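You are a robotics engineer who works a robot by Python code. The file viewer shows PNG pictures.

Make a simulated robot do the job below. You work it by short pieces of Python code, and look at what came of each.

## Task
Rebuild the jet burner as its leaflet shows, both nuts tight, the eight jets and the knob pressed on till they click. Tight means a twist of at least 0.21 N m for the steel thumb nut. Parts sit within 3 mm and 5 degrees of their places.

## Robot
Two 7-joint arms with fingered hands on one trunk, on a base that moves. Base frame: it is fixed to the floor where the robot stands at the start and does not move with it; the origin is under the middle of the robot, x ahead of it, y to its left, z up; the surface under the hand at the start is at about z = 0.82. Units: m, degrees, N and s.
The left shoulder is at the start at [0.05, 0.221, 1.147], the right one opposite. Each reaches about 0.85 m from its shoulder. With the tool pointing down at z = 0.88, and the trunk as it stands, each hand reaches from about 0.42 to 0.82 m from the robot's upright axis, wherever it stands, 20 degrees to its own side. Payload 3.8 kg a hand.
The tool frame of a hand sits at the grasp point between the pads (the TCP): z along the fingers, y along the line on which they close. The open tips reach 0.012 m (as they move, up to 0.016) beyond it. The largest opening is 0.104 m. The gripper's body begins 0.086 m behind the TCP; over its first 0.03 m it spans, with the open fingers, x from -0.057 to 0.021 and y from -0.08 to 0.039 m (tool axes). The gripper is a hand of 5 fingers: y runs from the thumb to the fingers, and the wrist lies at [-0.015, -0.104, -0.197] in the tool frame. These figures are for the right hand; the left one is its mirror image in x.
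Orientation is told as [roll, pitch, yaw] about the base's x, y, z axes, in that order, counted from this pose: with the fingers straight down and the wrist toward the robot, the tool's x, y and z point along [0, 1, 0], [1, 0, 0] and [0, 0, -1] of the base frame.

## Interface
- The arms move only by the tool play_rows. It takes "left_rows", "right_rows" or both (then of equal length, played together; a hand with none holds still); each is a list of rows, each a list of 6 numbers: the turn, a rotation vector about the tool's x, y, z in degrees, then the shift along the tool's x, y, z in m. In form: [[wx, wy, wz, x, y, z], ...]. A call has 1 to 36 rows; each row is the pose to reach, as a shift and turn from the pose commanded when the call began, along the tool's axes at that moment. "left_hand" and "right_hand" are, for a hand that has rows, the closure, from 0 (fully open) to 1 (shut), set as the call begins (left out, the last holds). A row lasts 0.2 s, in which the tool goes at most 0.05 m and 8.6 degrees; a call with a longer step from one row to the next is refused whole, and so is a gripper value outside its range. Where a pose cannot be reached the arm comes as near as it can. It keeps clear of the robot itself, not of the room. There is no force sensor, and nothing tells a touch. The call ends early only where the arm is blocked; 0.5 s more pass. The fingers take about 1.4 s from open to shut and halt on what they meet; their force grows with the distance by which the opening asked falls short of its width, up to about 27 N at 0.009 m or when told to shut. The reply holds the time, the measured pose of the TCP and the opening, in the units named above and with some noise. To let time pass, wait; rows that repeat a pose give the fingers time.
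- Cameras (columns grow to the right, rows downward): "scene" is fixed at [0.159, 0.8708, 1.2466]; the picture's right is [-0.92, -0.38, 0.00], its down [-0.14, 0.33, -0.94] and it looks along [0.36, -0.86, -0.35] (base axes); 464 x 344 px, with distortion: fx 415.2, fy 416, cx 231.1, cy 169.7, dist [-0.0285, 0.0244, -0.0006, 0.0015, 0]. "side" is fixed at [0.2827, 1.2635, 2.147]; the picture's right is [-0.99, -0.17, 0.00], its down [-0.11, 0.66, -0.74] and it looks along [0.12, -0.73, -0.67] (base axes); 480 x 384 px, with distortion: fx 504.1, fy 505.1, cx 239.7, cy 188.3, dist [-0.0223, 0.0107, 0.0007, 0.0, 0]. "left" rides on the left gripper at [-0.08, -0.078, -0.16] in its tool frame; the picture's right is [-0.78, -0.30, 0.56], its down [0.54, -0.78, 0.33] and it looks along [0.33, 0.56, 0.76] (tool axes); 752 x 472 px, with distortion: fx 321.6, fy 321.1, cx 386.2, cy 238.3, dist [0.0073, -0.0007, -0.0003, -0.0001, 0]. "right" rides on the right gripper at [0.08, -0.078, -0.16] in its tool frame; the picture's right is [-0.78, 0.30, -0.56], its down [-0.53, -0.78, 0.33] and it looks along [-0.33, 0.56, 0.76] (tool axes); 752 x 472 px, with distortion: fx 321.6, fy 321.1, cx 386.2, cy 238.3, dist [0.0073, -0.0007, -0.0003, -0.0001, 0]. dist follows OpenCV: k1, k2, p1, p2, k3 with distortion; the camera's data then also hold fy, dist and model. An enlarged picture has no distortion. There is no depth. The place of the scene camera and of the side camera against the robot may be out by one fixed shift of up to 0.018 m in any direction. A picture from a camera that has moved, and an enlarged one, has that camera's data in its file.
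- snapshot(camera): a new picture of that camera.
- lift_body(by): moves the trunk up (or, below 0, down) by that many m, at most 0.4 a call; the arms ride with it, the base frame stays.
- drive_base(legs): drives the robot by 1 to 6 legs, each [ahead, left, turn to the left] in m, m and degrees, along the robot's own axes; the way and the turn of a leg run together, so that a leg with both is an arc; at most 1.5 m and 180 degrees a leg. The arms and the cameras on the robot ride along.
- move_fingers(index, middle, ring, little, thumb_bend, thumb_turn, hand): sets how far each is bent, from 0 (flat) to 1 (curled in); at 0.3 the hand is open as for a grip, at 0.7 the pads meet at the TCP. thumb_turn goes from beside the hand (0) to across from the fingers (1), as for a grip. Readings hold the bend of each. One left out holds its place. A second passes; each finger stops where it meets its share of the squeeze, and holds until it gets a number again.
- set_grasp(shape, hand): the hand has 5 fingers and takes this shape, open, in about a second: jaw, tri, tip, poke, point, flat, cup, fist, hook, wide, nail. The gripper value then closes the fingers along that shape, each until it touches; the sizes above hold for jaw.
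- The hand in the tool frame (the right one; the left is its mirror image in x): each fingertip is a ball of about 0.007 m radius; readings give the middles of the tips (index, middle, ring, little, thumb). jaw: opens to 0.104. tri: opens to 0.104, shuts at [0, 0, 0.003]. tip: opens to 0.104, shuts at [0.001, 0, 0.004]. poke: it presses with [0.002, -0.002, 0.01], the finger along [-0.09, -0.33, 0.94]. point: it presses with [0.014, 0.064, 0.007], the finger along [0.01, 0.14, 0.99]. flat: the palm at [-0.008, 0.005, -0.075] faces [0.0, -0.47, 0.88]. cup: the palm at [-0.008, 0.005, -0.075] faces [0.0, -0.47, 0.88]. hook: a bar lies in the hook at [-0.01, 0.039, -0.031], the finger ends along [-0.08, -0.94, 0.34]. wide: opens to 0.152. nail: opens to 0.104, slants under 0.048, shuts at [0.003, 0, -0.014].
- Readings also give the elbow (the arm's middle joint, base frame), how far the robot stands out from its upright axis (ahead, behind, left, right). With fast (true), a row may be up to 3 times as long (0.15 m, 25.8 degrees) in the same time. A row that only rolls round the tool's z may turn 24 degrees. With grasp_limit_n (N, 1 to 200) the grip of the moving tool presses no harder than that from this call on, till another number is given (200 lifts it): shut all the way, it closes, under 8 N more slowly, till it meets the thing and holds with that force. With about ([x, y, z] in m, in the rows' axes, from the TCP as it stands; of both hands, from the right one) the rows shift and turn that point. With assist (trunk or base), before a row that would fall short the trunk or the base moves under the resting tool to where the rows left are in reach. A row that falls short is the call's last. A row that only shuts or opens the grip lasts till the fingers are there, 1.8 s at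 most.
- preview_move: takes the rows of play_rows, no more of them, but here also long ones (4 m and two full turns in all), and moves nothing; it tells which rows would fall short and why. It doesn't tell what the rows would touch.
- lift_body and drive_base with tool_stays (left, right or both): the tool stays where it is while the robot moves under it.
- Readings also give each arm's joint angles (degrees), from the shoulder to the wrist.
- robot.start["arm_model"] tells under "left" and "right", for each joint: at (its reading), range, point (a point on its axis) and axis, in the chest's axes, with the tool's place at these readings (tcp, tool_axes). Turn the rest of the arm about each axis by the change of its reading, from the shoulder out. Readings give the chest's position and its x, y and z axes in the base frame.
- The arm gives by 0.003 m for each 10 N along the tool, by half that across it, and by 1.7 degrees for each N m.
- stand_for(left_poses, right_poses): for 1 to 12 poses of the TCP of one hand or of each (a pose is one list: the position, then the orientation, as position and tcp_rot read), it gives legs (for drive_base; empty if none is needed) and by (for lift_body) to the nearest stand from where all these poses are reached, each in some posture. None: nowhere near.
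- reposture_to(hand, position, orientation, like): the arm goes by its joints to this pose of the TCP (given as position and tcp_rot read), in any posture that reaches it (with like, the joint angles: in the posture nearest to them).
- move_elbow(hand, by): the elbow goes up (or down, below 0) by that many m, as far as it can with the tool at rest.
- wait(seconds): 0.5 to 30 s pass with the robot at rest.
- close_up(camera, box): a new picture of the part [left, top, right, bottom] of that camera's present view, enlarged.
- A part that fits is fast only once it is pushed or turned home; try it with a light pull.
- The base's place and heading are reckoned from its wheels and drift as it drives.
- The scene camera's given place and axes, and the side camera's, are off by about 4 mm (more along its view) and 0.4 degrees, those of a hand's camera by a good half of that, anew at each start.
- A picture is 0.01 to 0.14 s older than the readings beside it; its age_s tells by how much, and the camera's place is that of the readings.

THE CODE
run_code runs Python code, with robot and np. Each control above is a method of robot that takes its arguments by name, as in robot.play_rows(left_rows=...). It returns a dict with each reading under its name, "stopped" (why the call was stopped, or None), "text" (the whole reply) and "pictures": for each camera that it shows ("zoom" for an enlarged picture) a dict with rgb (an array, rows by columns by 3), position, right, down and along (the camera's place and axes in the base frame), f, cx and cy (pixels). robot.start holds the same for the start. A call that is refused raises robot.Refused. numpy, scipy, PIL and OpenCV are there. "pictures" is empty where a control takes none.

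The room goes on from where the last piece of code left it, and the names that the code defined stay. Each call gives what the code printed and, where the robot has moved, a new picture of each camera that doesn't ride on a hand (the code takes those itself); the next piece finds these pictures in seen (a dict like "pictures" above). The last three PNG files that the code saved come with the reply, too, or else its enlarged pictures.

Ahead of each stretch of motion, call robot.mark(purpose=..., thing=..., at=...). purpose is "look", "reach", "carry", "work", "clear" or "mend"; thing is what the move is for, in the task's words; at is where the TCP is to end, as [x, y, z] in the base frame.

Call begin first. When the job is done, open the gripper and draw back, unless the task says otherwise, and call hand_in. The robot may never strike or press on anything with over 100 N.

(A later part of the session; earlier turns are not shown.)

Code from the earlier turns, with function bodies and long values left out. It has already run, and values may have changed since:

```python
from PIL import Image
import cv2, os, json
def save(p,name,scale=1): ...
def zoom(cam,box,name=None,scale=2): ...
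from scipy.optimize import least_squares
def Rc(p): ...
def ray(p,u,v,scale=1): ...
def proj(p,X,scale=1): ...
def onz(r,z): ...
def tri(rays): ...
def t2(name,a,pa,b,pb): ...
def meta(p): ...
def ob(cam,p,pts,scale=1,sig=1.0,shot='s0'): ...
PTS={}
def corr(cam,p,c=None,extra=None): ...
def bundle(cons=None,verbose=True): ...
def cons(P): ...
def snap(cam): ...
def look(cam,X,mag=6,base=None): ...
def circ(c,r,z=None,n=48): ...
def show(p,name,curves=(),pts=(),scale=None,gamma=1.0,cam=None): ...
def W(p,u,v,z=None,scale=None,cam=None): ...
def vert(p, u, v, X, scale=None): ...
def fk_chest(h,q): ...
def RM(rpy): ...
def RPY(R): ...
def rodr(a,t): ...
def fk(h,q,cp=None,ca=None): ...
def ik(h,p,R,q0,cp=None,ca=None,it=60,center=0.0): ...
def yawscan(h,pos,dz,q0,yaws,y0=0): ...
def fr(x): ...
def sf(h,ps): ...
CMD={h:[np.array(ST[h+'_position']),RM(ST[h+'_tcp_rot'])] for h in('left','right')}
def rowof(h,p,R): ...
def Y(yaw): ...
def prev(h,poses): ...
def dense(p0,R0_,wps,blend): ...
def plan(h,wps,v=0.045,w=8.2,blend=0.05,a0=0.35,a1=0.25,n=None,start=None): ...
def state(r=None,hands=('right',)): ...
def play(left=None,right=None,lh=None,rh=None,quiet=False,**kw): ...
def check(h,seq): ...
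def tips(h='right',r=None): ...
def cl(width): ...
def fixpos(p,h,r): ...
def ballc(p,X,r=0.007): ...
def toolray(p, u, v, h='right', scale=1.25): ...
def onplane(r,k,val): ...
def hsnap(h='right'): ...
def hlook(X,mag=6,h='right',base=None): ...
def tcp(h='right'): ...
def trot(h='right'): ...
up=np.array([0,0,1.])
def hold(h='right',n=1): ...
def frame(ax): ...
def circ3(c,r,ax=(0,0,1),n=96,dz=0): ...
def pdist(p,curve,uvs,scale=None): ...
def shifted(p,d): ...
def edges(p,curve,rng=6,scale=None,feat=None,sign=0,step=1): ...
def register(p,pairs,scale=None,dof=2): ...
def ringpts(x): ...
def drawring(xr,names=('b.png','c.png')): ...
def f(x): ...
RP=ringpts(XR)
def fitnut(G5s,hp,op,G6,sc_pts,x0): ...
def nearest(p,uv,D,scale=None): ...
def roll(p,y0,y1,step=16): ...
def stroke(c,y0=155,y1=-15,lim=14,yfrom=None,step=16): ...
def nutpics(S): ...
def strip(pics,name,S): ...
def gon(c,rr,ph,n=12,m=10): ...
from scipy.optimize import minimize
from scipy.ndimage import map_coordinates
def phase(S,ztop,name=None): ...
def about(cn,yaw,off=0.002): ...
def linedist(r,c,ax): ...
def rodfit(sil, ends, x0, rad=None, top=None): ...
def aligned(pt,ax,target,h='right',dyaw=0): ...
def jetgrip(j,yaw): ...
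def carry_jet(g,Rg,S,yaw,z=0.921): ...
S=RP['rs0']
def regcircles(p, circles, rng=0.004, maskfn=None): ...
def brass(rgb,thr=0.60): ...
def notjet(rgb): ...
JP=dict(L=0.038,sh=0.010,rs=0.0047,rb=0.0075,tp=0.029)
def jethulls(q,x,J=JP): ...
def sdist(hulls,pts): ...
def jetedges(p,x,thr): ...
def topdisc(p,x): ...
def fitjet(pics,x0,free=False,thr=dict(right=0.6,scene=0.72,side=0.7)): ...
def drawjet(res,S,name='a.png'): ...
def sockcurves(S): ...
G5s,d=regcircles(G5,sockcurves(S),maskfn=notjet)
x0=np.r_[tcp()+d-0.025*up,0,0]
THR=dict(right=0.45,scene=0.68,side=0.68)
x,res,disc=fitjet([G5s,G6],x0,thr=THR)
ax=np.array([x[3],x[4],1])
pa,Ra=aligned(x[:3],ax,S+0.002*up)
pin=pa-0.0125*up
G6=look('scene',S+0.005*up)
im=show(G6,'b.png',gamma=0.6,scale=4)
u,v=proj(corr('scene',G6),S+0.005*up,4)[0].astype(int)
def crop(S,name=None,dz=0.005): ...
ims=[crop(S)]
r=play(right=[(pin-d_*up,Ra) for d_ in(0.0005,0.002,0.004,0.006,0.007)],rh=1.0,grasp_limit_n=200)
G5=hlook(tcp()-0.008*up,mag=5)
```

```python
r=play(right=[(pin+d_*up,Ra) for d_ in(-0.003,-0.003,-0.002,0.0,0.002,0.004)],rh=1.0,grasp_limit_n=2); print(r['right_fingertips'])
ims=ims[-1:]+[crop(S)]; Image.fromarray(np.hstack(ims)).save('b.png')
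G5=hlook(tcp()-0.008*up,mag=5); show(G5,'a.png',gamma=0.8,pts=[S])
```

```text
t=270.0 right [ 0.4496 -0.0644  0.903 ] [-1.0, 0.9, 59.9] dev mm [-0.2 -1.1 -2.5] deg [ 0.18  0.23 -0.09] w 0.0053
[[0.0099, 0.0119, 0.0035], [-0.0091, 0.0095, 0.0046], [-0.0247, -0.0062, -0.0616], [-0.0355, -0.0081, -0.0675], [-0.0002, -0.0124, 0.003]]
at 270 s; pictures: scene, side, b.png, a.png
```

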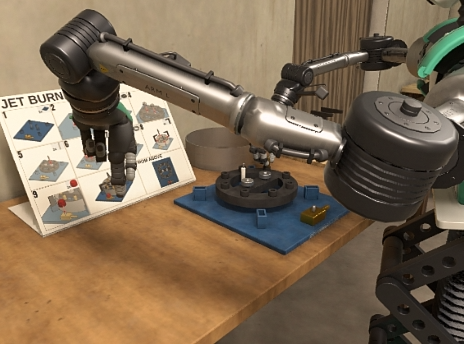

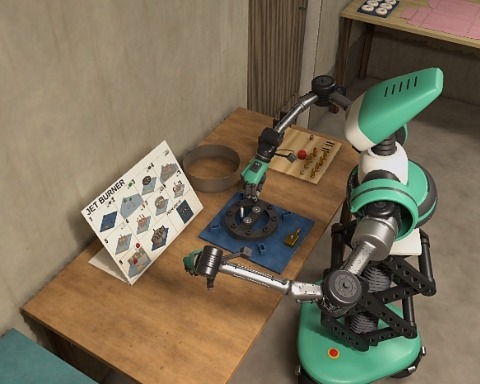

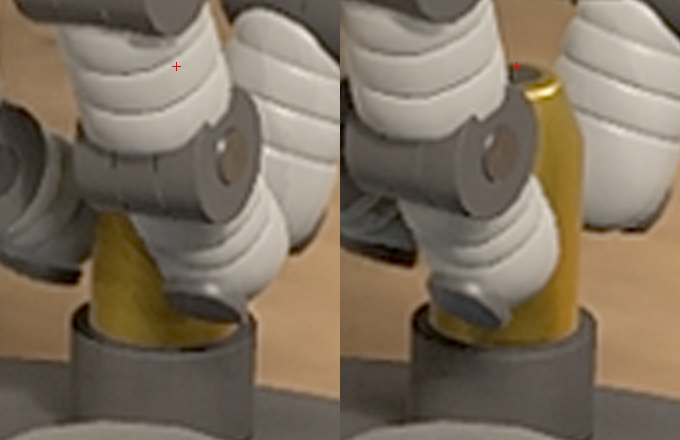

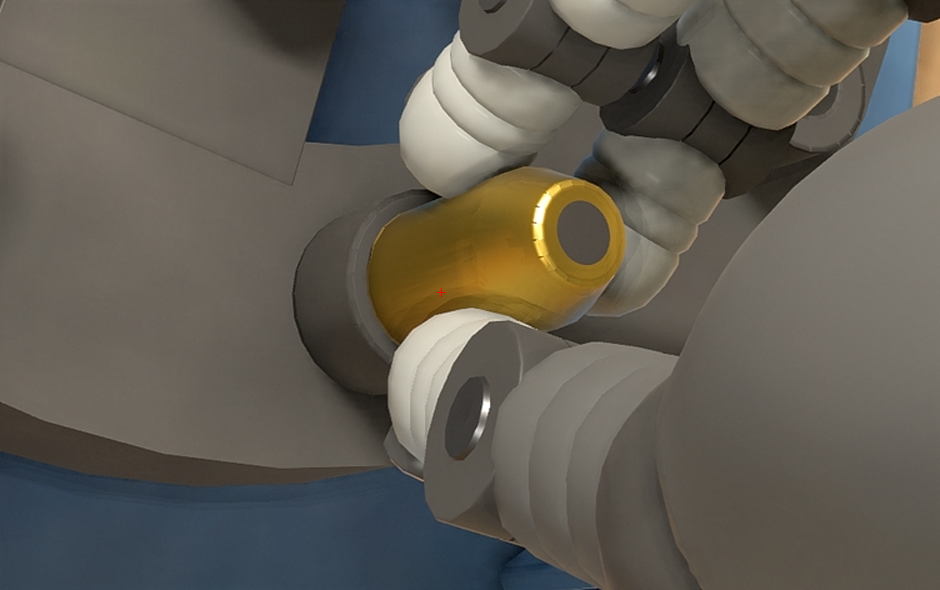

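```python
r=play(right=[(pin+d_*up,Ra) for d_ in(0.0065,0.009)]); print(r['right_fingertips'])
ims=ims[-1:]+[crop(S)]; Image.fromarray(np.hstack(ims)).save('b.png')
```

```text
t=270.7 right [ 0.4504 -0.0627  0.9104] [-1.0, 0.8, 59.9] dev mm [ 0.6  0.6 -0.1] deg [ 0.27  0.18 -0.09] w 0.0053
[[0.009, 0.0111, 0.0045], [-0.0091, 0.0095, 0.0046], [-0.0249, -0.0061, -0.0592], [-0.0361, -0.0079, -0.0658], [-0.0005, -0.0135, 0.0042]]
at 271 s; pictures: scene, side, b.png
```

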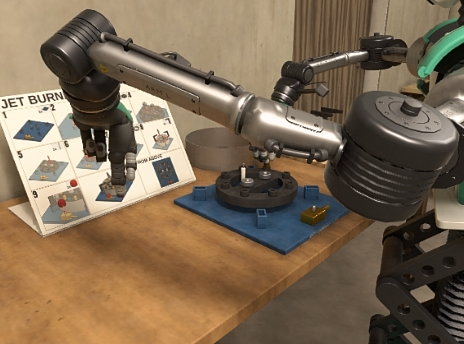

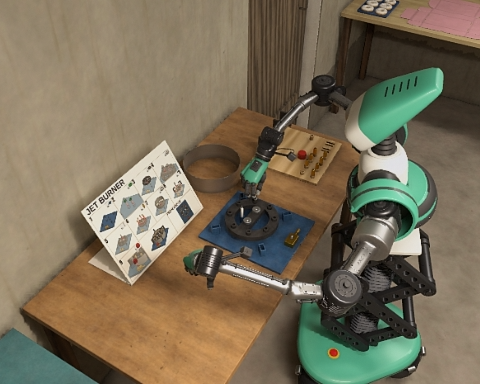

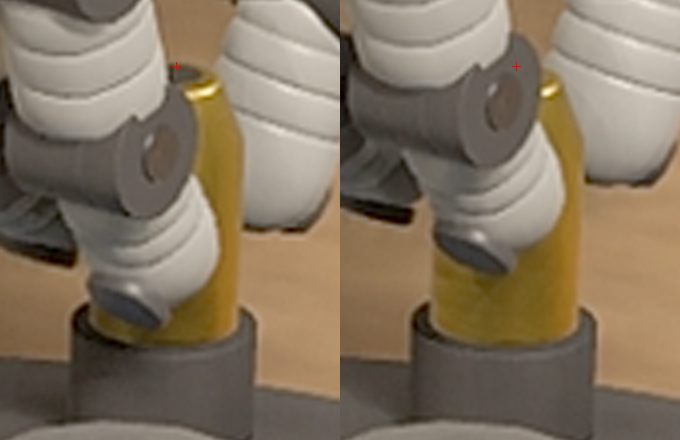

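```python
def fetch(j,yaw,sock,pyaw,name):
    global JS
    g,Rg=jetgrip(j,yaw); p,R=CMD['right']; y0=RPY(R)[2]
    robot.mark(purpose='reach',thing=name,at=list(map(float,g)))
    seq=hold(n=1)+plan('right',[([p[0],p[1],0.955],Y(y0+0.15*(yaw-y0)),0.02),([0.37,-0.16,0.95],Y(0.3*y0+0.7*yaw),0.08),(g+0.06*up,Rg,0.03),(g,Rg)],v=0.042,a0=0.25,a1=0.15)
    if not check('right',seq): raise RuntimeError('reach')
    r=play(right=seq,rh=cl(0.027))
    G1=hlook(g,mag=4); J=PTS['j%d'%j]; disc=topdisc(G1,np.r_[J-JP['L']*up,0,0])
    if disc is None: show(G1,'c.png',gamma=0.7); raise RuntimeError('jet not seen')
    X=onplane(toolray(G1,*disc,scale=1),2,-(J[2]-0.861)); print('  jet in the hand mm',np.round(X[:2]*1000,1))
    e=X[:2]-np.array([0,0.001])
    if np.abs(e).max()>0.004: show(G1,'c.png',gamma=0.7); raise RuntimeError('jet off')
    if np.abs(e).max()>0.002:
        g=g+Rg@np.r_[e,0]; r=play(right=[(g,Rg)]*2,rh=1.0,grasp_limit_n=16)
    else: r=play(right=hold(),rh=1.0,grasp_limit_n=16)
    print('  tips',[r['right_fingertips'][i] for i in(0,1,4)])
    S=RP[sock]
    robot.mark(purpose='carry',thing=name,at=[float(S[0]),float(S[1]),0.903])
    Rp=Y(pyaw); h0=np.array([S[0],S[1],0.920])-0.001*Rp[:,1]
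    seq=plan('right',[(g+0.016*up,Rg,0.0),(g+0.07*up,Rg,0.03),([0.37,-0.17,0.96],Y(0.7*yaw+0.3*pyaw),0.10),(h0+0.04*up,Rp,0.022),(h0,Rp)],v=0.042,a0=0.2,a1=0.14)
    if not check('right',seq): raise RuntimeError('reach')
    r=play(right=seq); print('  tips',[r['right_fingertips'][i] for i in(0,1,4)])
    JS=dict(S=S,name=name); measure()
def measure(cams=('scene',)):
    S=JS['S']; G5=hlook(tcp()-0.012*up,mag=5); others=[look(c_,tcp()-0.015*up) for c_ in cams]
    G5s,d=regcircles(G5,sockcurves(S),maskfn=notjet)
    x,res,disc=fitjet([G5s]+others,np.r_[tcp()+d-0.026*up,0,0],thr=THR)
    print('  shift',np.round(d*1000,1),'tip-socket',np.round((x[:3]-S)*1000,2),'tilt',np.round(np.degrees(x[3:5]),1),'tip below tcp',round(tcp()[2]-x[2],4))
    drawjet(res,S,'a.png'); JS.update(x=x,pic=G5s)
def inhand():
    G=hlook(tcp()+0.005*up,mag=4); disc=topdisc(G,np.r_[tcp()-0.026*up,0,0])
    return None if disc is None else onplane(toolray(G,*disc,scale=1),2,-0.0125)
def seat():
    S=JS['S']; x=JS['x']; ax=np.array([x[3],x[4],1]); a=inhand()
    tl=np.degrees(np.linalg.norm(x[3:5])); ax=ax if tl>1.5 else up
    pa,Ra=aligned(x[:3],ax,S+0.002*up); pin=pa-0.0125*up
    r=play(right=plan('right',[(pa,Ra,0.002),(pin,Ra)],v=0.004,a0=0.8,a1=0.6))
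    b=inhand(); ims=[crop(S)]; dz=tcp()[2]-pin[2]
    if a is None or b is None or np.linalg.norm(a-b)>0.0025 or dz>0.0052:
        print('not in?',a,b,dz); Image.fromarray(np.hstack(ims)).save('b.png'); show(hlook(tcp()-0.008*up,mag=5),'c.png',gamma=0.8); raise RuntimeError('not in')
    robot.mark(purpose='work',thing=JS['name'],at=list(map(float,pin-0.005*up)))
    r=play(right=[(pin-d_*up,Ra) for d_ in(0.002,0.0045,0.007,0.0075)],rh=1.0,grasp_limit_n=22); ims.append(crop(S)); c1=inhand()
    r=play(right=[(pin+d_*up,Ra) for d_ in(-0.003,-0.003,-0.001,0.002,0.005,0.008,0.009)],rh=1.0,grasp_limit_n=2); ims.append(crop(S))
    G=hlook(S+0.022*up,mag=4); disc=topdisc(G,np.r_[S-0.011*up,0,0])
    Image.fromarray(np.hstack(ims)).save('b.png')
    if disc is None: show(G,'c.png',gamma=0.8); raise RuntimeError('no disc')
    c2=onplane(toolray(G,*disc,scale=1),2,-0.0125); slid=np.linalg.norm(c2-b)/0.66
    print('  slid in the fingers mm',round(slid*1000,1))
    if slid<0.0035: show(G,'c.png',gamma=0.8); raise RuntimeError('came up')
fetch(0,108,'rs7',65,'second jet')
```

```text
t=275.3 right [ 0.2507 -0.2896  0.8619] [0.0, 0.0, 107.9] dev mm [0.2 1.4 0.9] deg [ 0.   0.  -0.1] w 0.0277
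  jet in the hand mm [0.7 1.2]
t=276.6 right [ 0.2505 -0.2897  0.8622] [0.0, 0.0, 107.9] dev mm [-0.   1.3  1.2] deg [ 0.   0.  -0.1] w 0.01
  tips [[0.0087, 0.0092, 0.0044], [-0.0085, 0.0114, 0.0029], [-0.0002, -0.0113, 0.0024]]
t=280.3 right [ 0.3923 -0.0402  0.9219] [0.0, -0.2, 65.2] dev mm [-1.1  0.6  1.9] deg [ 0.18 -0.08  0.2 ] w 0.0077
  tips [[0.0093, 0.008, 0.0039], [-0.0085, 0.0096, 0.003], [-0.0002, -0.0113, 0.0024]]
  shift [-0.1 -2.1  0. ] tip-socket [ 0.26 -2.68  6.86] tilt [-2.   0.6] tip below tcp 0.0265
at 280 s; pictures: scene, side, a.png
```

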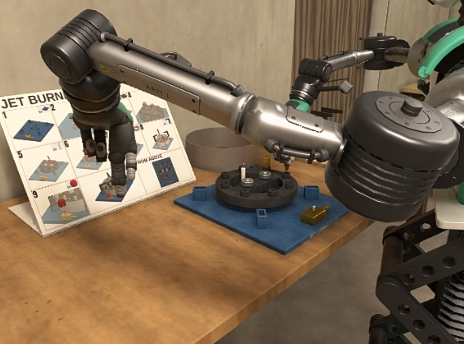

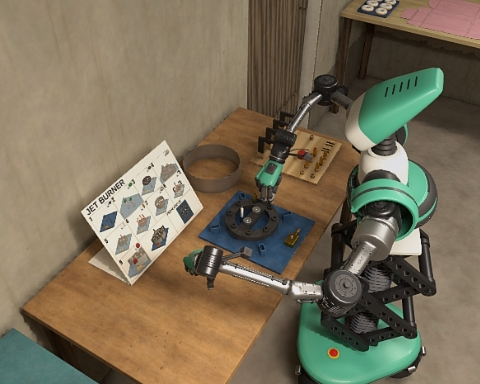

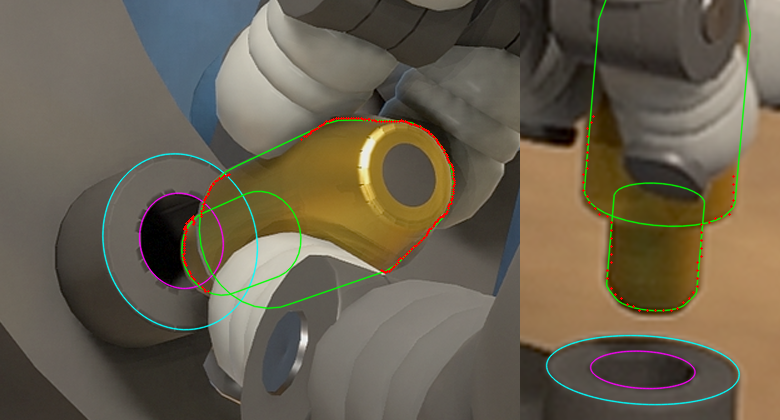

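```python
seat()
fetch(5,97,'rs1',60,'third jet')
```

```text
t=282.0 right [ 0.3933 -0.0361  0.9034] [2.2, 0.3, 65.2] dev mm [-0.8  2.3  0.7] deg [0.03 0.09 0.19] w 0.0082
t=282.9 right [ 0.3953 -0.0371  0.9032] [2.0, -0.1, 65.1] dev mm [1.2 1.3 8. ] deg [ 0.3  -0.26  0.09] w 0.0066
t=284.7 right [ 0.394  -0.0383  0.9131] [2.2, 0.3, 65.2] dev mm [-0.1  0.1  1.4] deg [0.03 0.09 0.19] w 0.0064
  slid in the fingers mm 10.4
t=289.3 right [ 0.2772 -0.3467  0.8613] [0.3, -0.2, 97.0] dev mm [-1.1  0.9  0.3] deg [0.16 0.32 0.  ] w 0.0257
  jet in the hand mm [-0.1  0.6]
t=290.8 right [ 0.277  -0.3466  0.8616] [0.3, -0.2, 97.0] dev mm [-1.3  1.   0.6] deg [0.16 0.32 0.  ] w 0.0057
  tips [[0.0102, 0.0066, 0.0039], [-0.0093, 0.012, 0.0029], [0.0001, -0.0113, 0.0033]]
t=294.7 right [ 0.5053 -0.0416  0.9184] [0.0, 0.0, 59.9] dev mm [-1.1 -1.4 -1.6] deg [ 0.   0.  -0.1] w 0.0043
  tips [[0.0091, 0.0063, 0.0043], [-0.0082, 0.0117, 0.0046], [0.0001, -0.0113, 0.0033]]
  shift [-0.  -0.5  0. ] tip-socket [ 0.58 -3.26  5.49] tilt [-1.   1.3] tip below tcp 0.0245
at 295 s; pictures: scene, side, b.png, a.png
```

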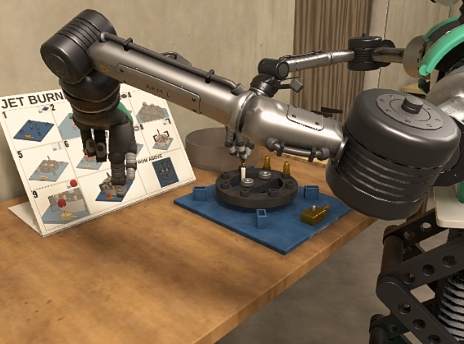

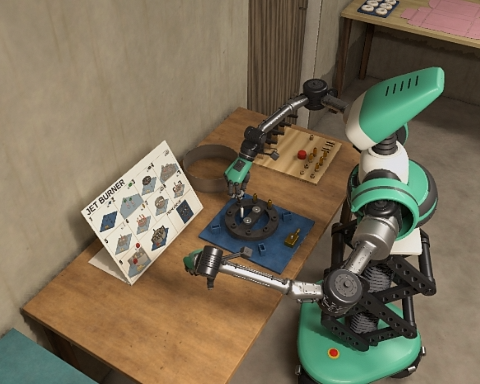

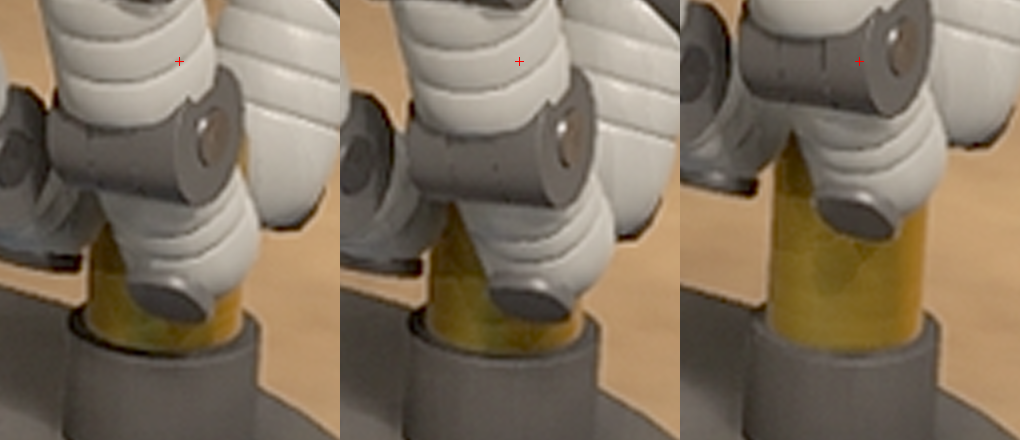

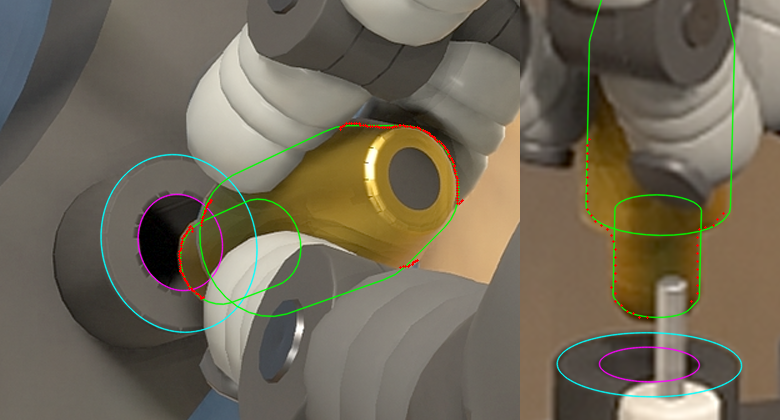

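```python
import inspect
seat()
def fetch(j,yaw,sock,pyaw,name,ff=np.array([-0.0002,0.002,0.0005])):
    global JS
    g,Rg=jetgrip(j,yaw); p,R=CMD['right']; y0=RPY(R)[2]
    robot.mark(purpose='reach',thing=name,at=list(map(float,g)))
    seq=hold(n=1)+plan('right',[([p[0],p[1],0.955],Y(y0+0.15*(yaw-y0)),0.02),([0.37,-0.16,0.95],Y(0.3*y0+0.7*yaw),0.08),(g+0.06*up,Rg,0.03),(g,Rg)],v=0.042,a0=0.25,a1=0.15)
    if not check('right',seq): raise RuntimeError('reach')
    r=play(right=seq,rh=cl(0.027))
    G1=hlook(g,mag=4); J=PTS['j%d'%j]; disc=topdisc(G1,np.r_[J-JP['L']*up,0,0])
    if disc is None: show(G1,'c.png',gamma=0.7); raise RuntimeError('jet not seen')
    X=onplane(toolray(G1,*disc,scale=1),2,-(J[2]-0.861)); print('  jet in the hand mm',np.round(X[:2]*1000,1))
    e=X[:2]-np.array([0.0005,0.001])
    if np.abs(e).max()>0.004: show(G1,'c.png',gamma=0.7); raise RuntimeError('jet off')
    if np.abs(e).max()>0.0018:
        g=g+Rg@np.r_[e,0]; r=play(right=[(g,Rg)]*4,rh=1.0,grasp_limit_n=16)
    else: r=play(right=hold(),rh=1.0,grasp_limit_n=16)
    print('  tips',[r['right_fingertips'][i] for i in(0,1,4)])
    S=RP[sock]
    robot.mark(purpose='carry',thing=name,at=[float(S[0]),float(S[1]),0.903])
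    Rp=Y(pyaw); h0=np.array([S[0],S[1],0.920])-0.001*Rp[:,1]+ff
    seq=plan('right',[(g+0.016*up,Rg,0.0),(g+0.07*up,Rg,0.03),([0.37,-0.17,0.96],Y(0.7*yaw+0.3*pyaw),0.10),(h0+0.04*up,Rp,0.022),(h0,Rp)],v=0.042,a0=0.2,a1=0.14)
    if not check('right',seq): raise RuntimeError('reach')
    r=play(right=seq); print('  tips',[r['right_fingertips'][i] for i in(0,1,4)])
    JS=dict(S=S,name=name); measure()
fetch(1,97,'rs6',65,'fourth jet')
```

```text
t=296.2 right [ 0.505  -0.0376  0.9055] [1.4, -0.5, 60.0] dev mm [-1.3 -0.1  1.4] deg [-0.13 -0.09  0.01] w 0.0046
t=297.5 right [ 0.5042 -0.0388  0.9022] [1.4, -0.8, 59.9] dev mm [-2.1 -1.3  5.6] deg [ 0.13 -0.24 -0.09] w 0.0047
t=299.4 right [ 0.5053 -0.0376  0.9145] [1.4, -0.5, 59.9] dev mm [-1.  -0.1  1.4] deg [-0.13 -0.09 -0.09] w 0.0049
  slid in the fingers mm 15.1
t=304.4 right [ 0.2353 -0.3331  0.8611] [0.1, -0.3, 97.0] dev mm [-0.7  0.5  0.1] deg [0.29 0.14 0.  ] w 0.0254
  jet in the hand mm [0.1 1.2]
t=305.9 right [ 0.2355 -0.3332  0.8613] [0.1, -0.3, 97.0] dev mm [-0.5  0.4  0.3] deg [0.29 0.14 0.  ] w 0.0044
  tips [[0.009, 0.0092, 0.0047], [-0.0091, 0.0109, 0.0041], [-0.0006, -0.0101, 0.003]]
t=309.7 right [0.3687 0.0183 0.9216] [-0.1, 0.1, 65.1] dev mm [-0.9  0.7  1.1] deg [-0.13 -0.05  0.1 ] w 0.0058
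  tips [[0.0102, 0.0091, 0.0044], [-0.008, 0.0117, 0.0022], [-0.0003, -0.0111, 0.0034]]
  shift [ 0.7 -1.1  0. ] tip-socket [1.12 1.79 8.53] tilt [-2.4  0.6] tip below tcp 0.0246
at 310 s; pictures: scene, side, b.png, a.png
```

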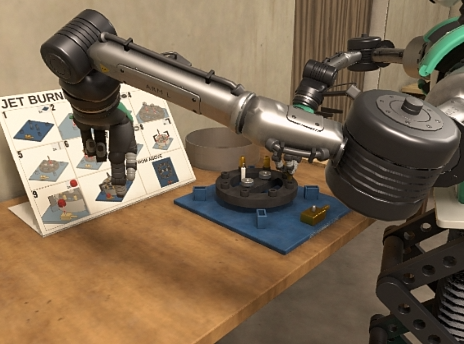

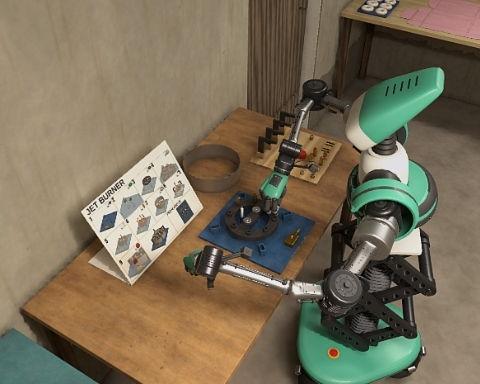

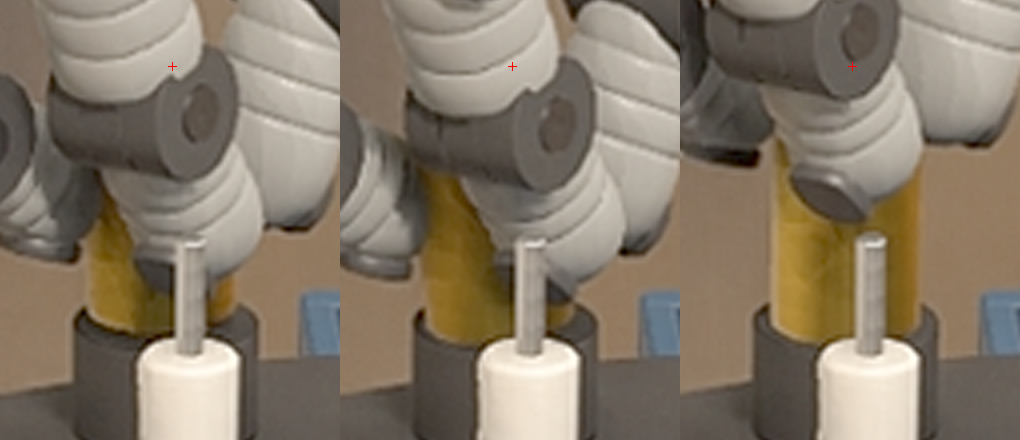

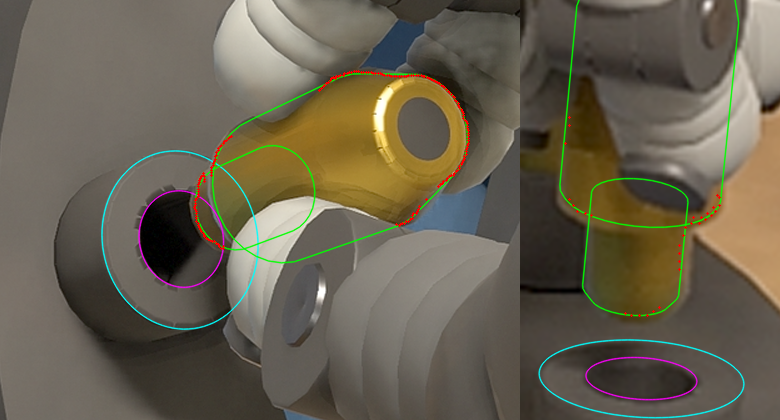

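```python
THR['scene']=0.5
measure()
```

```text
shift [ 0.7 -1.1  0. ] tip-socket [1.27 1.92 7.91] tilt [-2.   0.6] tip below tcp 0.0252
at 310 s; pictures: a.png
```

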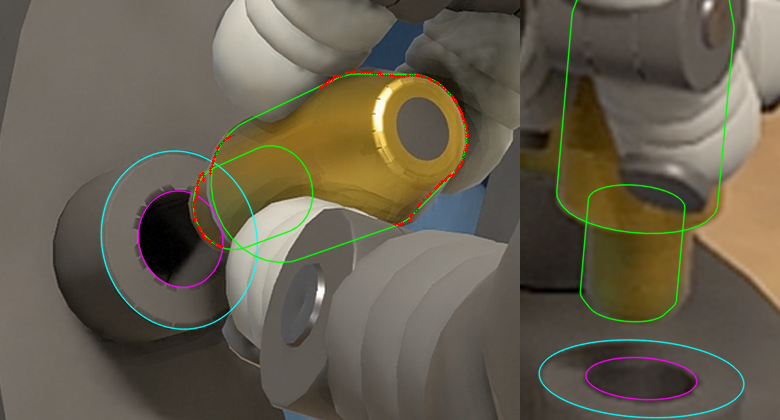

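```python
THR['scene']=0.66
def snap_spigot(p,x,rng_mm=1.3):
    q=corr(p['cam'],p); sp,bd=jethulls(q,x); mm=np.linalg.norm(q['position']-x[:3])/q['f']*1000
    a=np.sqrt(cv2.GaussianBlur(p['rgb'].astype(np.float32),(0,0),0.6)); ch=np.stack([0.6*a.mean(2),1.5*(a[...,0]-a[...,2]),1.5*(a[...,1]-a[...,2])],2).astype(np.float32)
    P_=[];N_=[]
    for A,B in zip(sp,np.roll(sp,-1,0)):
        L=np.linalg.norm(B-A); n=np.array([B[1]-A[1],A[0]-B[0]])/(L+1e-9); n*=np.sign(((A+B)/2-sp.mean(0))@n)
        for t in (np.arange(max(1,int(L/0.8)))+0.5)/max(1,int(L/0.8)): P_.append(A+(B-A)*t); N_.append(n)
    P_=np.array(P_); N_=np.array(N_); k=sdist([bd],P_)*mm>1.2; P_=P_[k]; N_=N_[k]
    s=np.arange(-rng_mm/mm-0.75,rng_mm/mm+0.76,0.125); pts=P_[:,None]+s[None,:,None]*N_[:,None]
    prof=cv2.remap(ch,pts[...,0].astype(np.float32),pts[...,1].astype(np.float32),cv2.INTER_CUBIC)
    g=np.linalg.norm(prof[:,12:]-prof[:,:-12],axis=2); ss=s[6:-6]; k=g.argmax(1); ok=(k>0)&(k<len(ss)-1)&(g.max(1)>0.6)
    return (P_+ss[k][:,None]*N_)[ok],mm
def refine(x,res,disc):
    hp,_,hpts=res[0]; qh=corr('right',hp); mmh=np.linalg.norm(qh['position']-x[:3])/qh['f']*1000
    for rng in(1.5,1.0,0.8):
        E=[(p,corr(p['cam'],p))+snap_spigot(p,x,rng) for p,_,_ in res[1:]]
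        def f(y):
            out=list(sdist(jethulls(qh,y[:5]),hpts)*mmh/0.15*np.sqrt(40/max(40,len(hpts))))
            for p,q,pts,mm in E: out+=list((sdist(jethulls(q,y[:5])[:1],pts)*mm-y[5])/0.15)
            if disc is not None:
                ax=np.array([y[3],y[4],1]); ax/=np.linalg.norm(ax); out+=list((proj(qh,y[:3]+JP['L']*ax)[0]-disc)*mmh/0.04)
            return np.r_[out,y[3:5]/0.1,y[5]/0.3]
        y=least_squares(f,np.r_[x,0],x_scale=[1e-3]*3+[.03,.03,0.3],loss='soft_l1',f_scale=0.7).x; x=y[:5]
    return x,[(hp,jethulls(qh,x),hpts)]+[(p,jethulls(q,x),pts) for p,q,pts,mm in E]
def measure(cams=('scene',)):
    S=JS['S']; G5=hlook(tcp()-0.012*up,mag=5); others=[look(c_,tcp()-0.015*up) for c_ in cams]
    G5s,d=regcircles(G5,sockcurves(S),maskfn=notjet)
    x,res,disc=fitjet([G5s]+others,np.r_[tcp()+d-0.026*up,0,0],thr=THR); x1=x.copy()
    x,res=refine(x,res,disc)
    print('  shift',np.round(d*1000,1),'first',np.round((x1[:3]-S)*1000,2),'tip-socket',np.round((x[:3]-S)*1000,2),'tilt',np.round(np.degrees(x[3:5]),1),'tip below tcp',round(tcp()[2]-x[2],4))
    drawjet(res,S,'a.png'); JS.update(x=x,pic=G5s)
measure()
```

```text
shift [ 0.7 -1.1  0. ] first [1.03 1.73 8.53] tip-socket [0.74 1.56 8.11] tilt [-1.3  1.1] tip below tcp 0.025
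at 310 s; pictures: a.png
```

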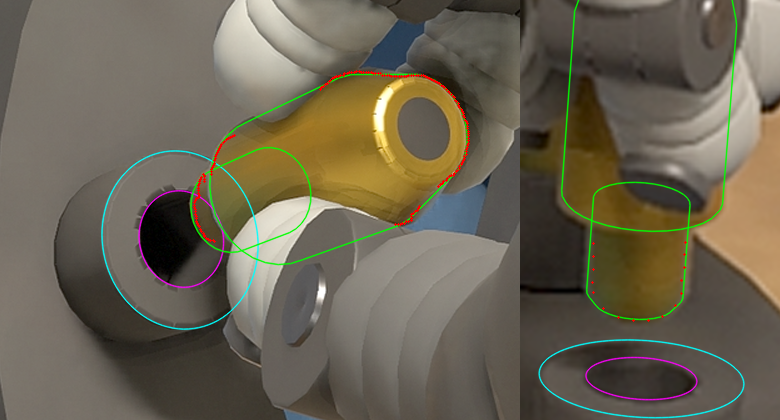

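```python
seat()
fetch(6,92,'rs2',60,'fifth jet',ff=np.array([0,0.0015,0.001]))
```

```text
t=311.1 right [0.3693 0.0151 0.9044] [1.6, -0.4, 65.2] dev mm [-0.1 -0.5  2.5] deg [-0.07 -0.01  0.21] w 0.0057
t=312.0 right [0.3696 0.0159 0.9029] [1.4, -0.9, 65.2] dev mm [0.2 0.3 8.5] deg [ 0.3 -0.4  0.2] w 0.0056
t=313.9 right [0.3706 0.016  0.9131] [1.6, -0.5, 65.1] dev mm [1.2 0.4 2.2] deg [ 0.02 -0.06  0.11] w 0.0049
  slid in the fingers mm 10.2
t=318.9 right [ 0.2638 -0.3895  0.8609] [0.1, -0.2, 92.1] dev mm [-0.1  0.9 -0.1] deg [0.2  0.11 0.1 ] w 0.0284
  jet in the hand mm [0.6 1.6]
t=320.2 right [ 0.264  -0.3895  0.8611] [0.0, -0.1, 92.1] dev mm [0.1 0.9 0.1] deg [0.1 0.  0.1] w 0.0085
  tips [[0.0089, 0.0119, 0.0036], [-0.0093, 0.0102, 0.0036], [-0.0001, -0.011, 0.003]]
t=324.7 right [0.5303 0.0198 0.9219] [0.2, 0.0, 60.1] dev mm [0.8 1.9 0.9] deg [0.1  0.17 0.1 ] w 0.0073
  tips [[0.0089, 0.0119, 0.0036], [-0.0092, 0.0087, 0.0027], [0.0006, -0.0102, 0.0021]]
  shift [-0.2 -2.4  0. ] first [-0.25  1.88  7.48] tip-socket [-1.12  1.59  8.3 ] tilt [1.7 2.6] tip below tcp 0.0253
at 325 s; pictures: scene, side, b.png, a.png
```

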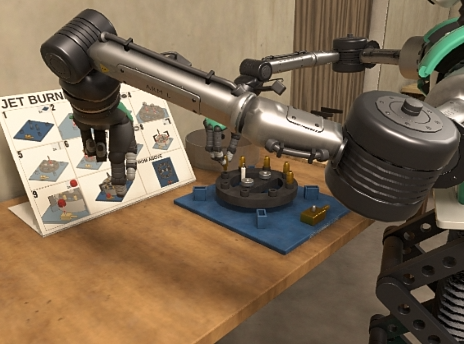

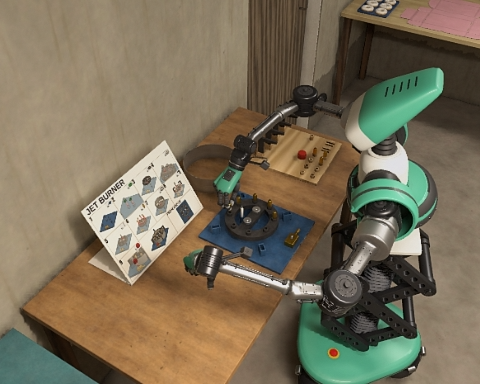

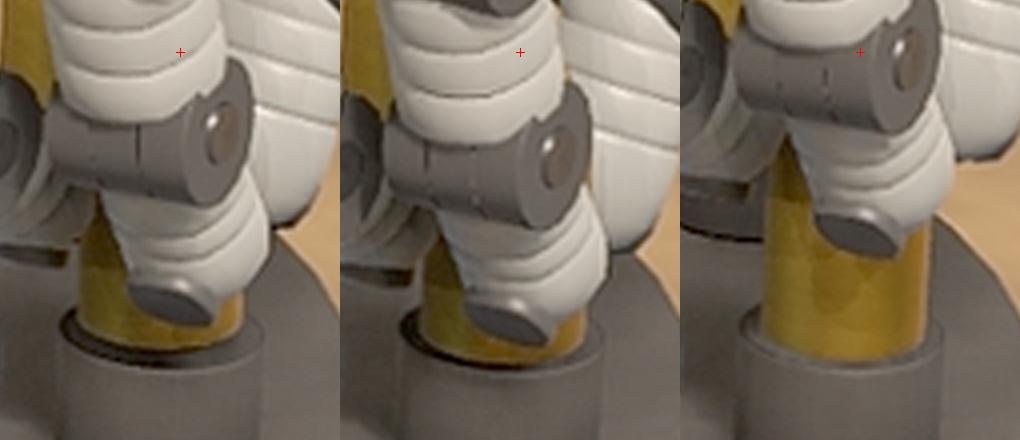

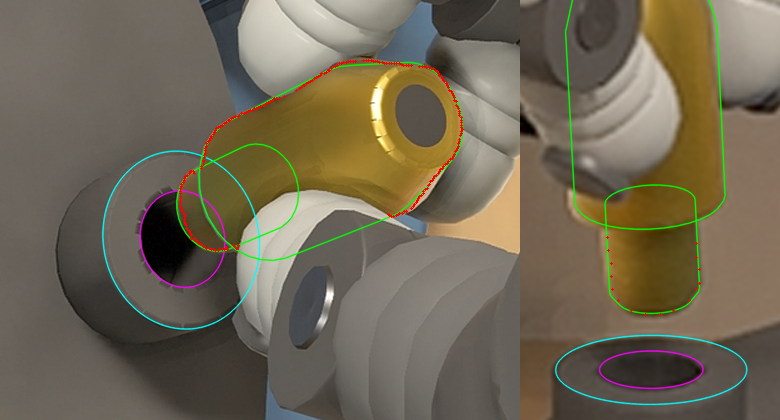

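```python
JS['x'][:3]+=np.array([0.0003,0.0001,-0.0003]); JS['x'][3]*=0.6
seat()
fetch(2,95,'rs5',60,'sixth jet',ff=np.array([0,0.0008,0.001]))
```

```text
t=326.1 right [0.5297 0.0152 0.9057] [0.6, -2.6, 59.9] dev mm [-0.2  0.1  3.3] deg [-0.04  0.21 -0.08] w 0.0076
t=327.2 right [0.5316 0.016  0.9028] [0.0, -3.3, 59.9] dev mm [1.7 0.9 7.9] deg [ 0.26 -0.65 -0.11] w 0.0064
t=329.1 right [0.5303 0.0164 0.9121] [0.4, -2.7, 60.0] dev mm [0.4 1.3 0.7] deg [-0.06 -0.01  0.01] w 0.0064
  slid in the fingers mm 9.6
t=334.6 right [ 0.2244 -0.3772  0.8613] [0.0, -0.3, 94.9] dev mm [ 2.8 -1.1  0.3] deg [ 0.3   0.03 -0.1 ] w 0.0253
  jet in the hand mm [2.8 1.7]
t=335.8 right [ 0.22   -0.3743  0.8629] [0.0, -0.2, 94.9] dev mm [0.7 1.3 1.9] deg [ 0.2   0.02 -0.1 ] w 0.0052
  tips [[0.0085, 0.0093, 0.0053], [-0.0087, 0.0093, 0.0043], [-0.0003, -0.0124, 0.003]]
t=340.3 right [0.3924 0.0741 0.9207] [-0.2, 0.0, 60.2] dev mm [-0.4  1.1 -0.3] deg [-0.1  -0.17  0.2 ] w 0.006
  tips [[0.0106, 0.0075, 0.0041], [-0.0096, 0.0101, 0.003], [0.0012, -0.0113, 0.0027]]
  shift [ 0.  -1.1  0. ] first [ 0.38 -2.68  7.64] tip-socket [ 0.37 -3.11  6.57] tilt [1.2 7. ] tip below tcp 0.0257
at 340 s; pictures: scene, side, b.png, a.png
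```

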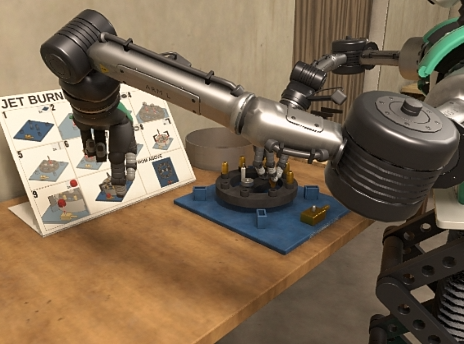

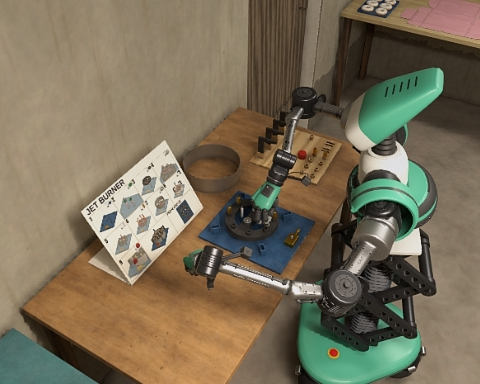

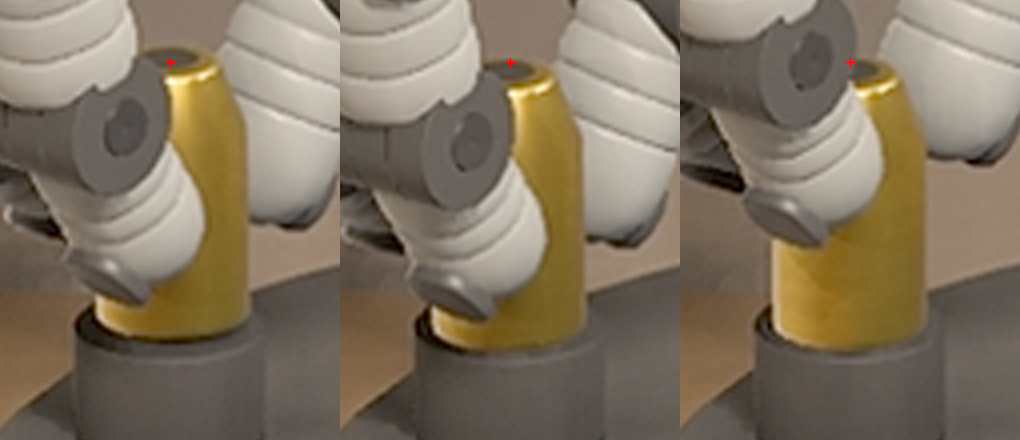

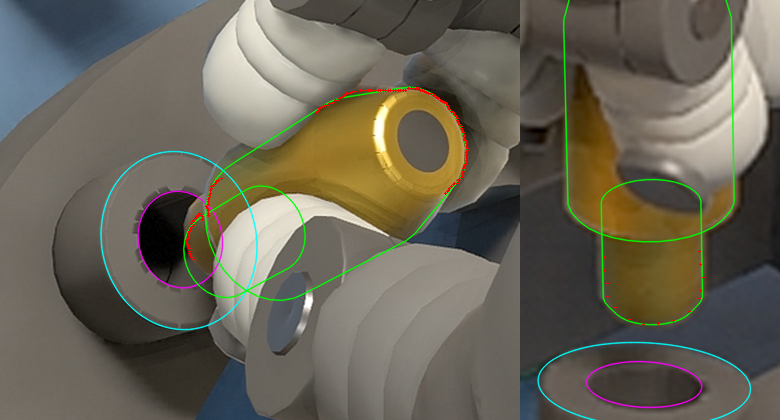

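```python
G=JS['pic']; show(G,'a.png',gamma=0.7)
G6=look('scene',tcp()-0.015*up); show(G6,'b.png',gamma=0.7)
```

```text
at 340 s; pictures: a.png, b.png
```

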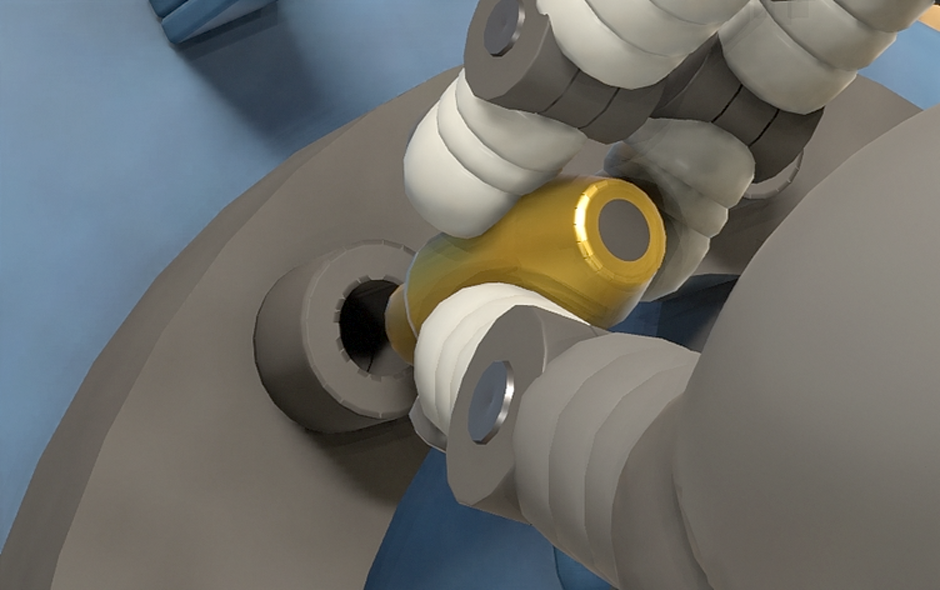

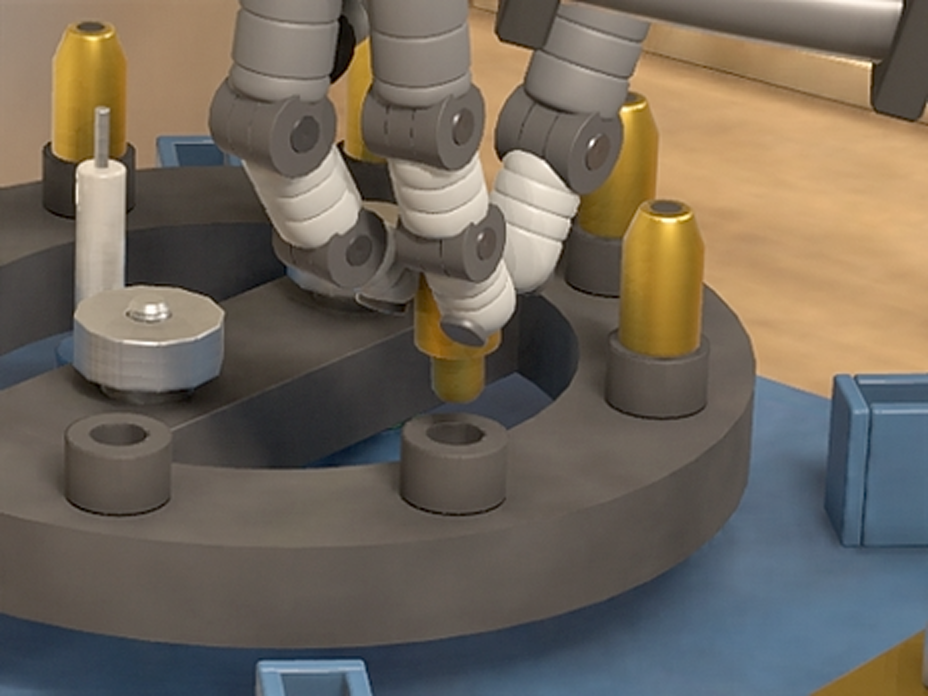

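```python
def manualfit(hp_sp,hp_bd,disc,sc,sc_sp,sc_bd):
    G=JS['pic']; qh=corr('right',G); qs=corr('scene',sc); S=JS['S']
    cv=lambda a,s:(np.array(a,float)+0.5)/s-0.5
    J=dict(JP,rs=0.0048)
    def f(y):
        H=jethulls(qh,y,J); Hs=jethulls(qs,y,J); ax=np.array([y[3],y[4],1]); ax/=np.linalg.norm(ax)
        return np.r_[sdist(H[:1],cv(hp_sp,1.25))/1.5,sdist(H[1:],cv(hp_bd,1.25))/1.5,(proj(qh,y[:3]+JP['L']*ax)[0]-cv(disc,1.25))/1.0,sdist(Hs[:1],cv(sc_sp,2))/0.6,sdist(Hs[1:],cv(sc_bd,2))/0.6]
    s=least_squares(f,JS['x'],x_scale=[1e-3]*3+[.03,.03]); x=s.x; print(np.round(s.fun,1))
    print('tip-socket',np.round((x[:3]-S)*1000,2),'tilt',np.round(np.degrees(x[3:5]),1)); JS['x']=x
    drawjet([(G,jethulls(qh,x,J),cv(hp_sp+hp_bd,1.25)),(sc,jethulls(qs,x,J),cv(sc_sp+sc_bd,2))],S)
manualfit([(385,315),(390,297),(402,284),(389,340),(402,358)],[(406,290),(411,265),(422,248),(440,234),(408,320),(520,199),(560,176),(612,327),(630,316)],(624,230),G6,[(431,380),(484,380),(458,404)],[(415,330),(501,338),(458,361)])
```

```text
[-1.5 -0.8  0.  -1.7 -1.8  0.   0.4  0.5  0.6  0.9 -2.5  2.8  1.6  4.   1.3  1.2 -1.3  1.3  1.3 -0.   2.4  2.9]
tip-socket [ 0.25 -1.21  7.16] tilt [0.6 3.2]
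at 340 s; pictures: a.png
```

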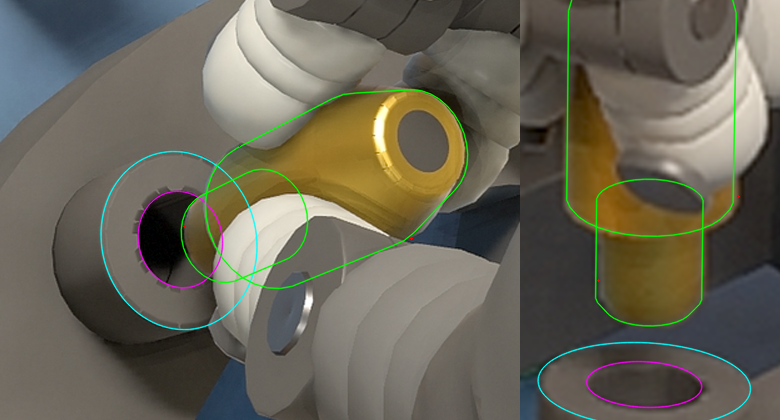

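```python
JS['x'][:3]+=np.array([0.0001,-0.0002,0])
seat()
fetch(7,92,'rs3',60,'seventh jet',ff=np.array([0,0.0008,0.001]))
show(JS['pic'],'c.png',gamma=0.7)
```

```text
t=342.0 right [0.3911 0.0737 0.9049] [1.2, -2.9, 60.2] dev mm [-1.1  0.7  1.5] deg [-0.12  0.16  0.23] w 0.0054
t=343.0 right [0.3912 0.074  0.9037] [0.9, -3.4, 60.0] dev mm [-1.   1.   7.8] deg [ 0.16 -0.34  0.02] w 0.0046
t=344.7 right [0.3916 0.0727 0.9148] [1.0, -3.0, 60.1] dev mm [-0.6 -0.3  2.4] deg [-0.13 -0.06  0.12] w 0.0066
  slid in the fingers mm 13.1
t=350.4 right [ 0.25   -0.4328  0.8626] [0.1, -0.1, 91.9] dev mm [0.4 0.2 1.6] deg [ 0.1  0.1 -0.1] w 0.0241
  jet in the hand mm [1.7 1. ]
t=351.5 right [ 0.25   -0.4325  0.863 ] [0.1, -0.1, 91.9] dev mm [0.4 0.5 2. ] deg [ 0.1  0.1 -0.1] w 0.0028
  tips [[0.0104, 0.0097, 0.0051], [-0.0097, 0.0108, 0.004], [0.0, -0.0115, 0.0043]]
t=356.2 right [0.5062 0.0735 0.9223] [0.1, 0.0, 60.1] dev mm [ 0.4 -0.1  1.3] deg [0.05 0.09 0.1 ] w 0.0033
  tips [[0.0089, 0.0111, 0.0051], [-0.0084, 0.0086, 0.0028], [0.0, -0.0094, 0.003]]
  shift [-0.9 -0.7  0. ] first [-0.75  0.8   6.42] tip-socket [-1.58  0.41  6.89] tilt [2.1 3.2] tip below tcp 0.0271
at 356 s; pictures: scene, side, b.png, a.png, c.png
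```

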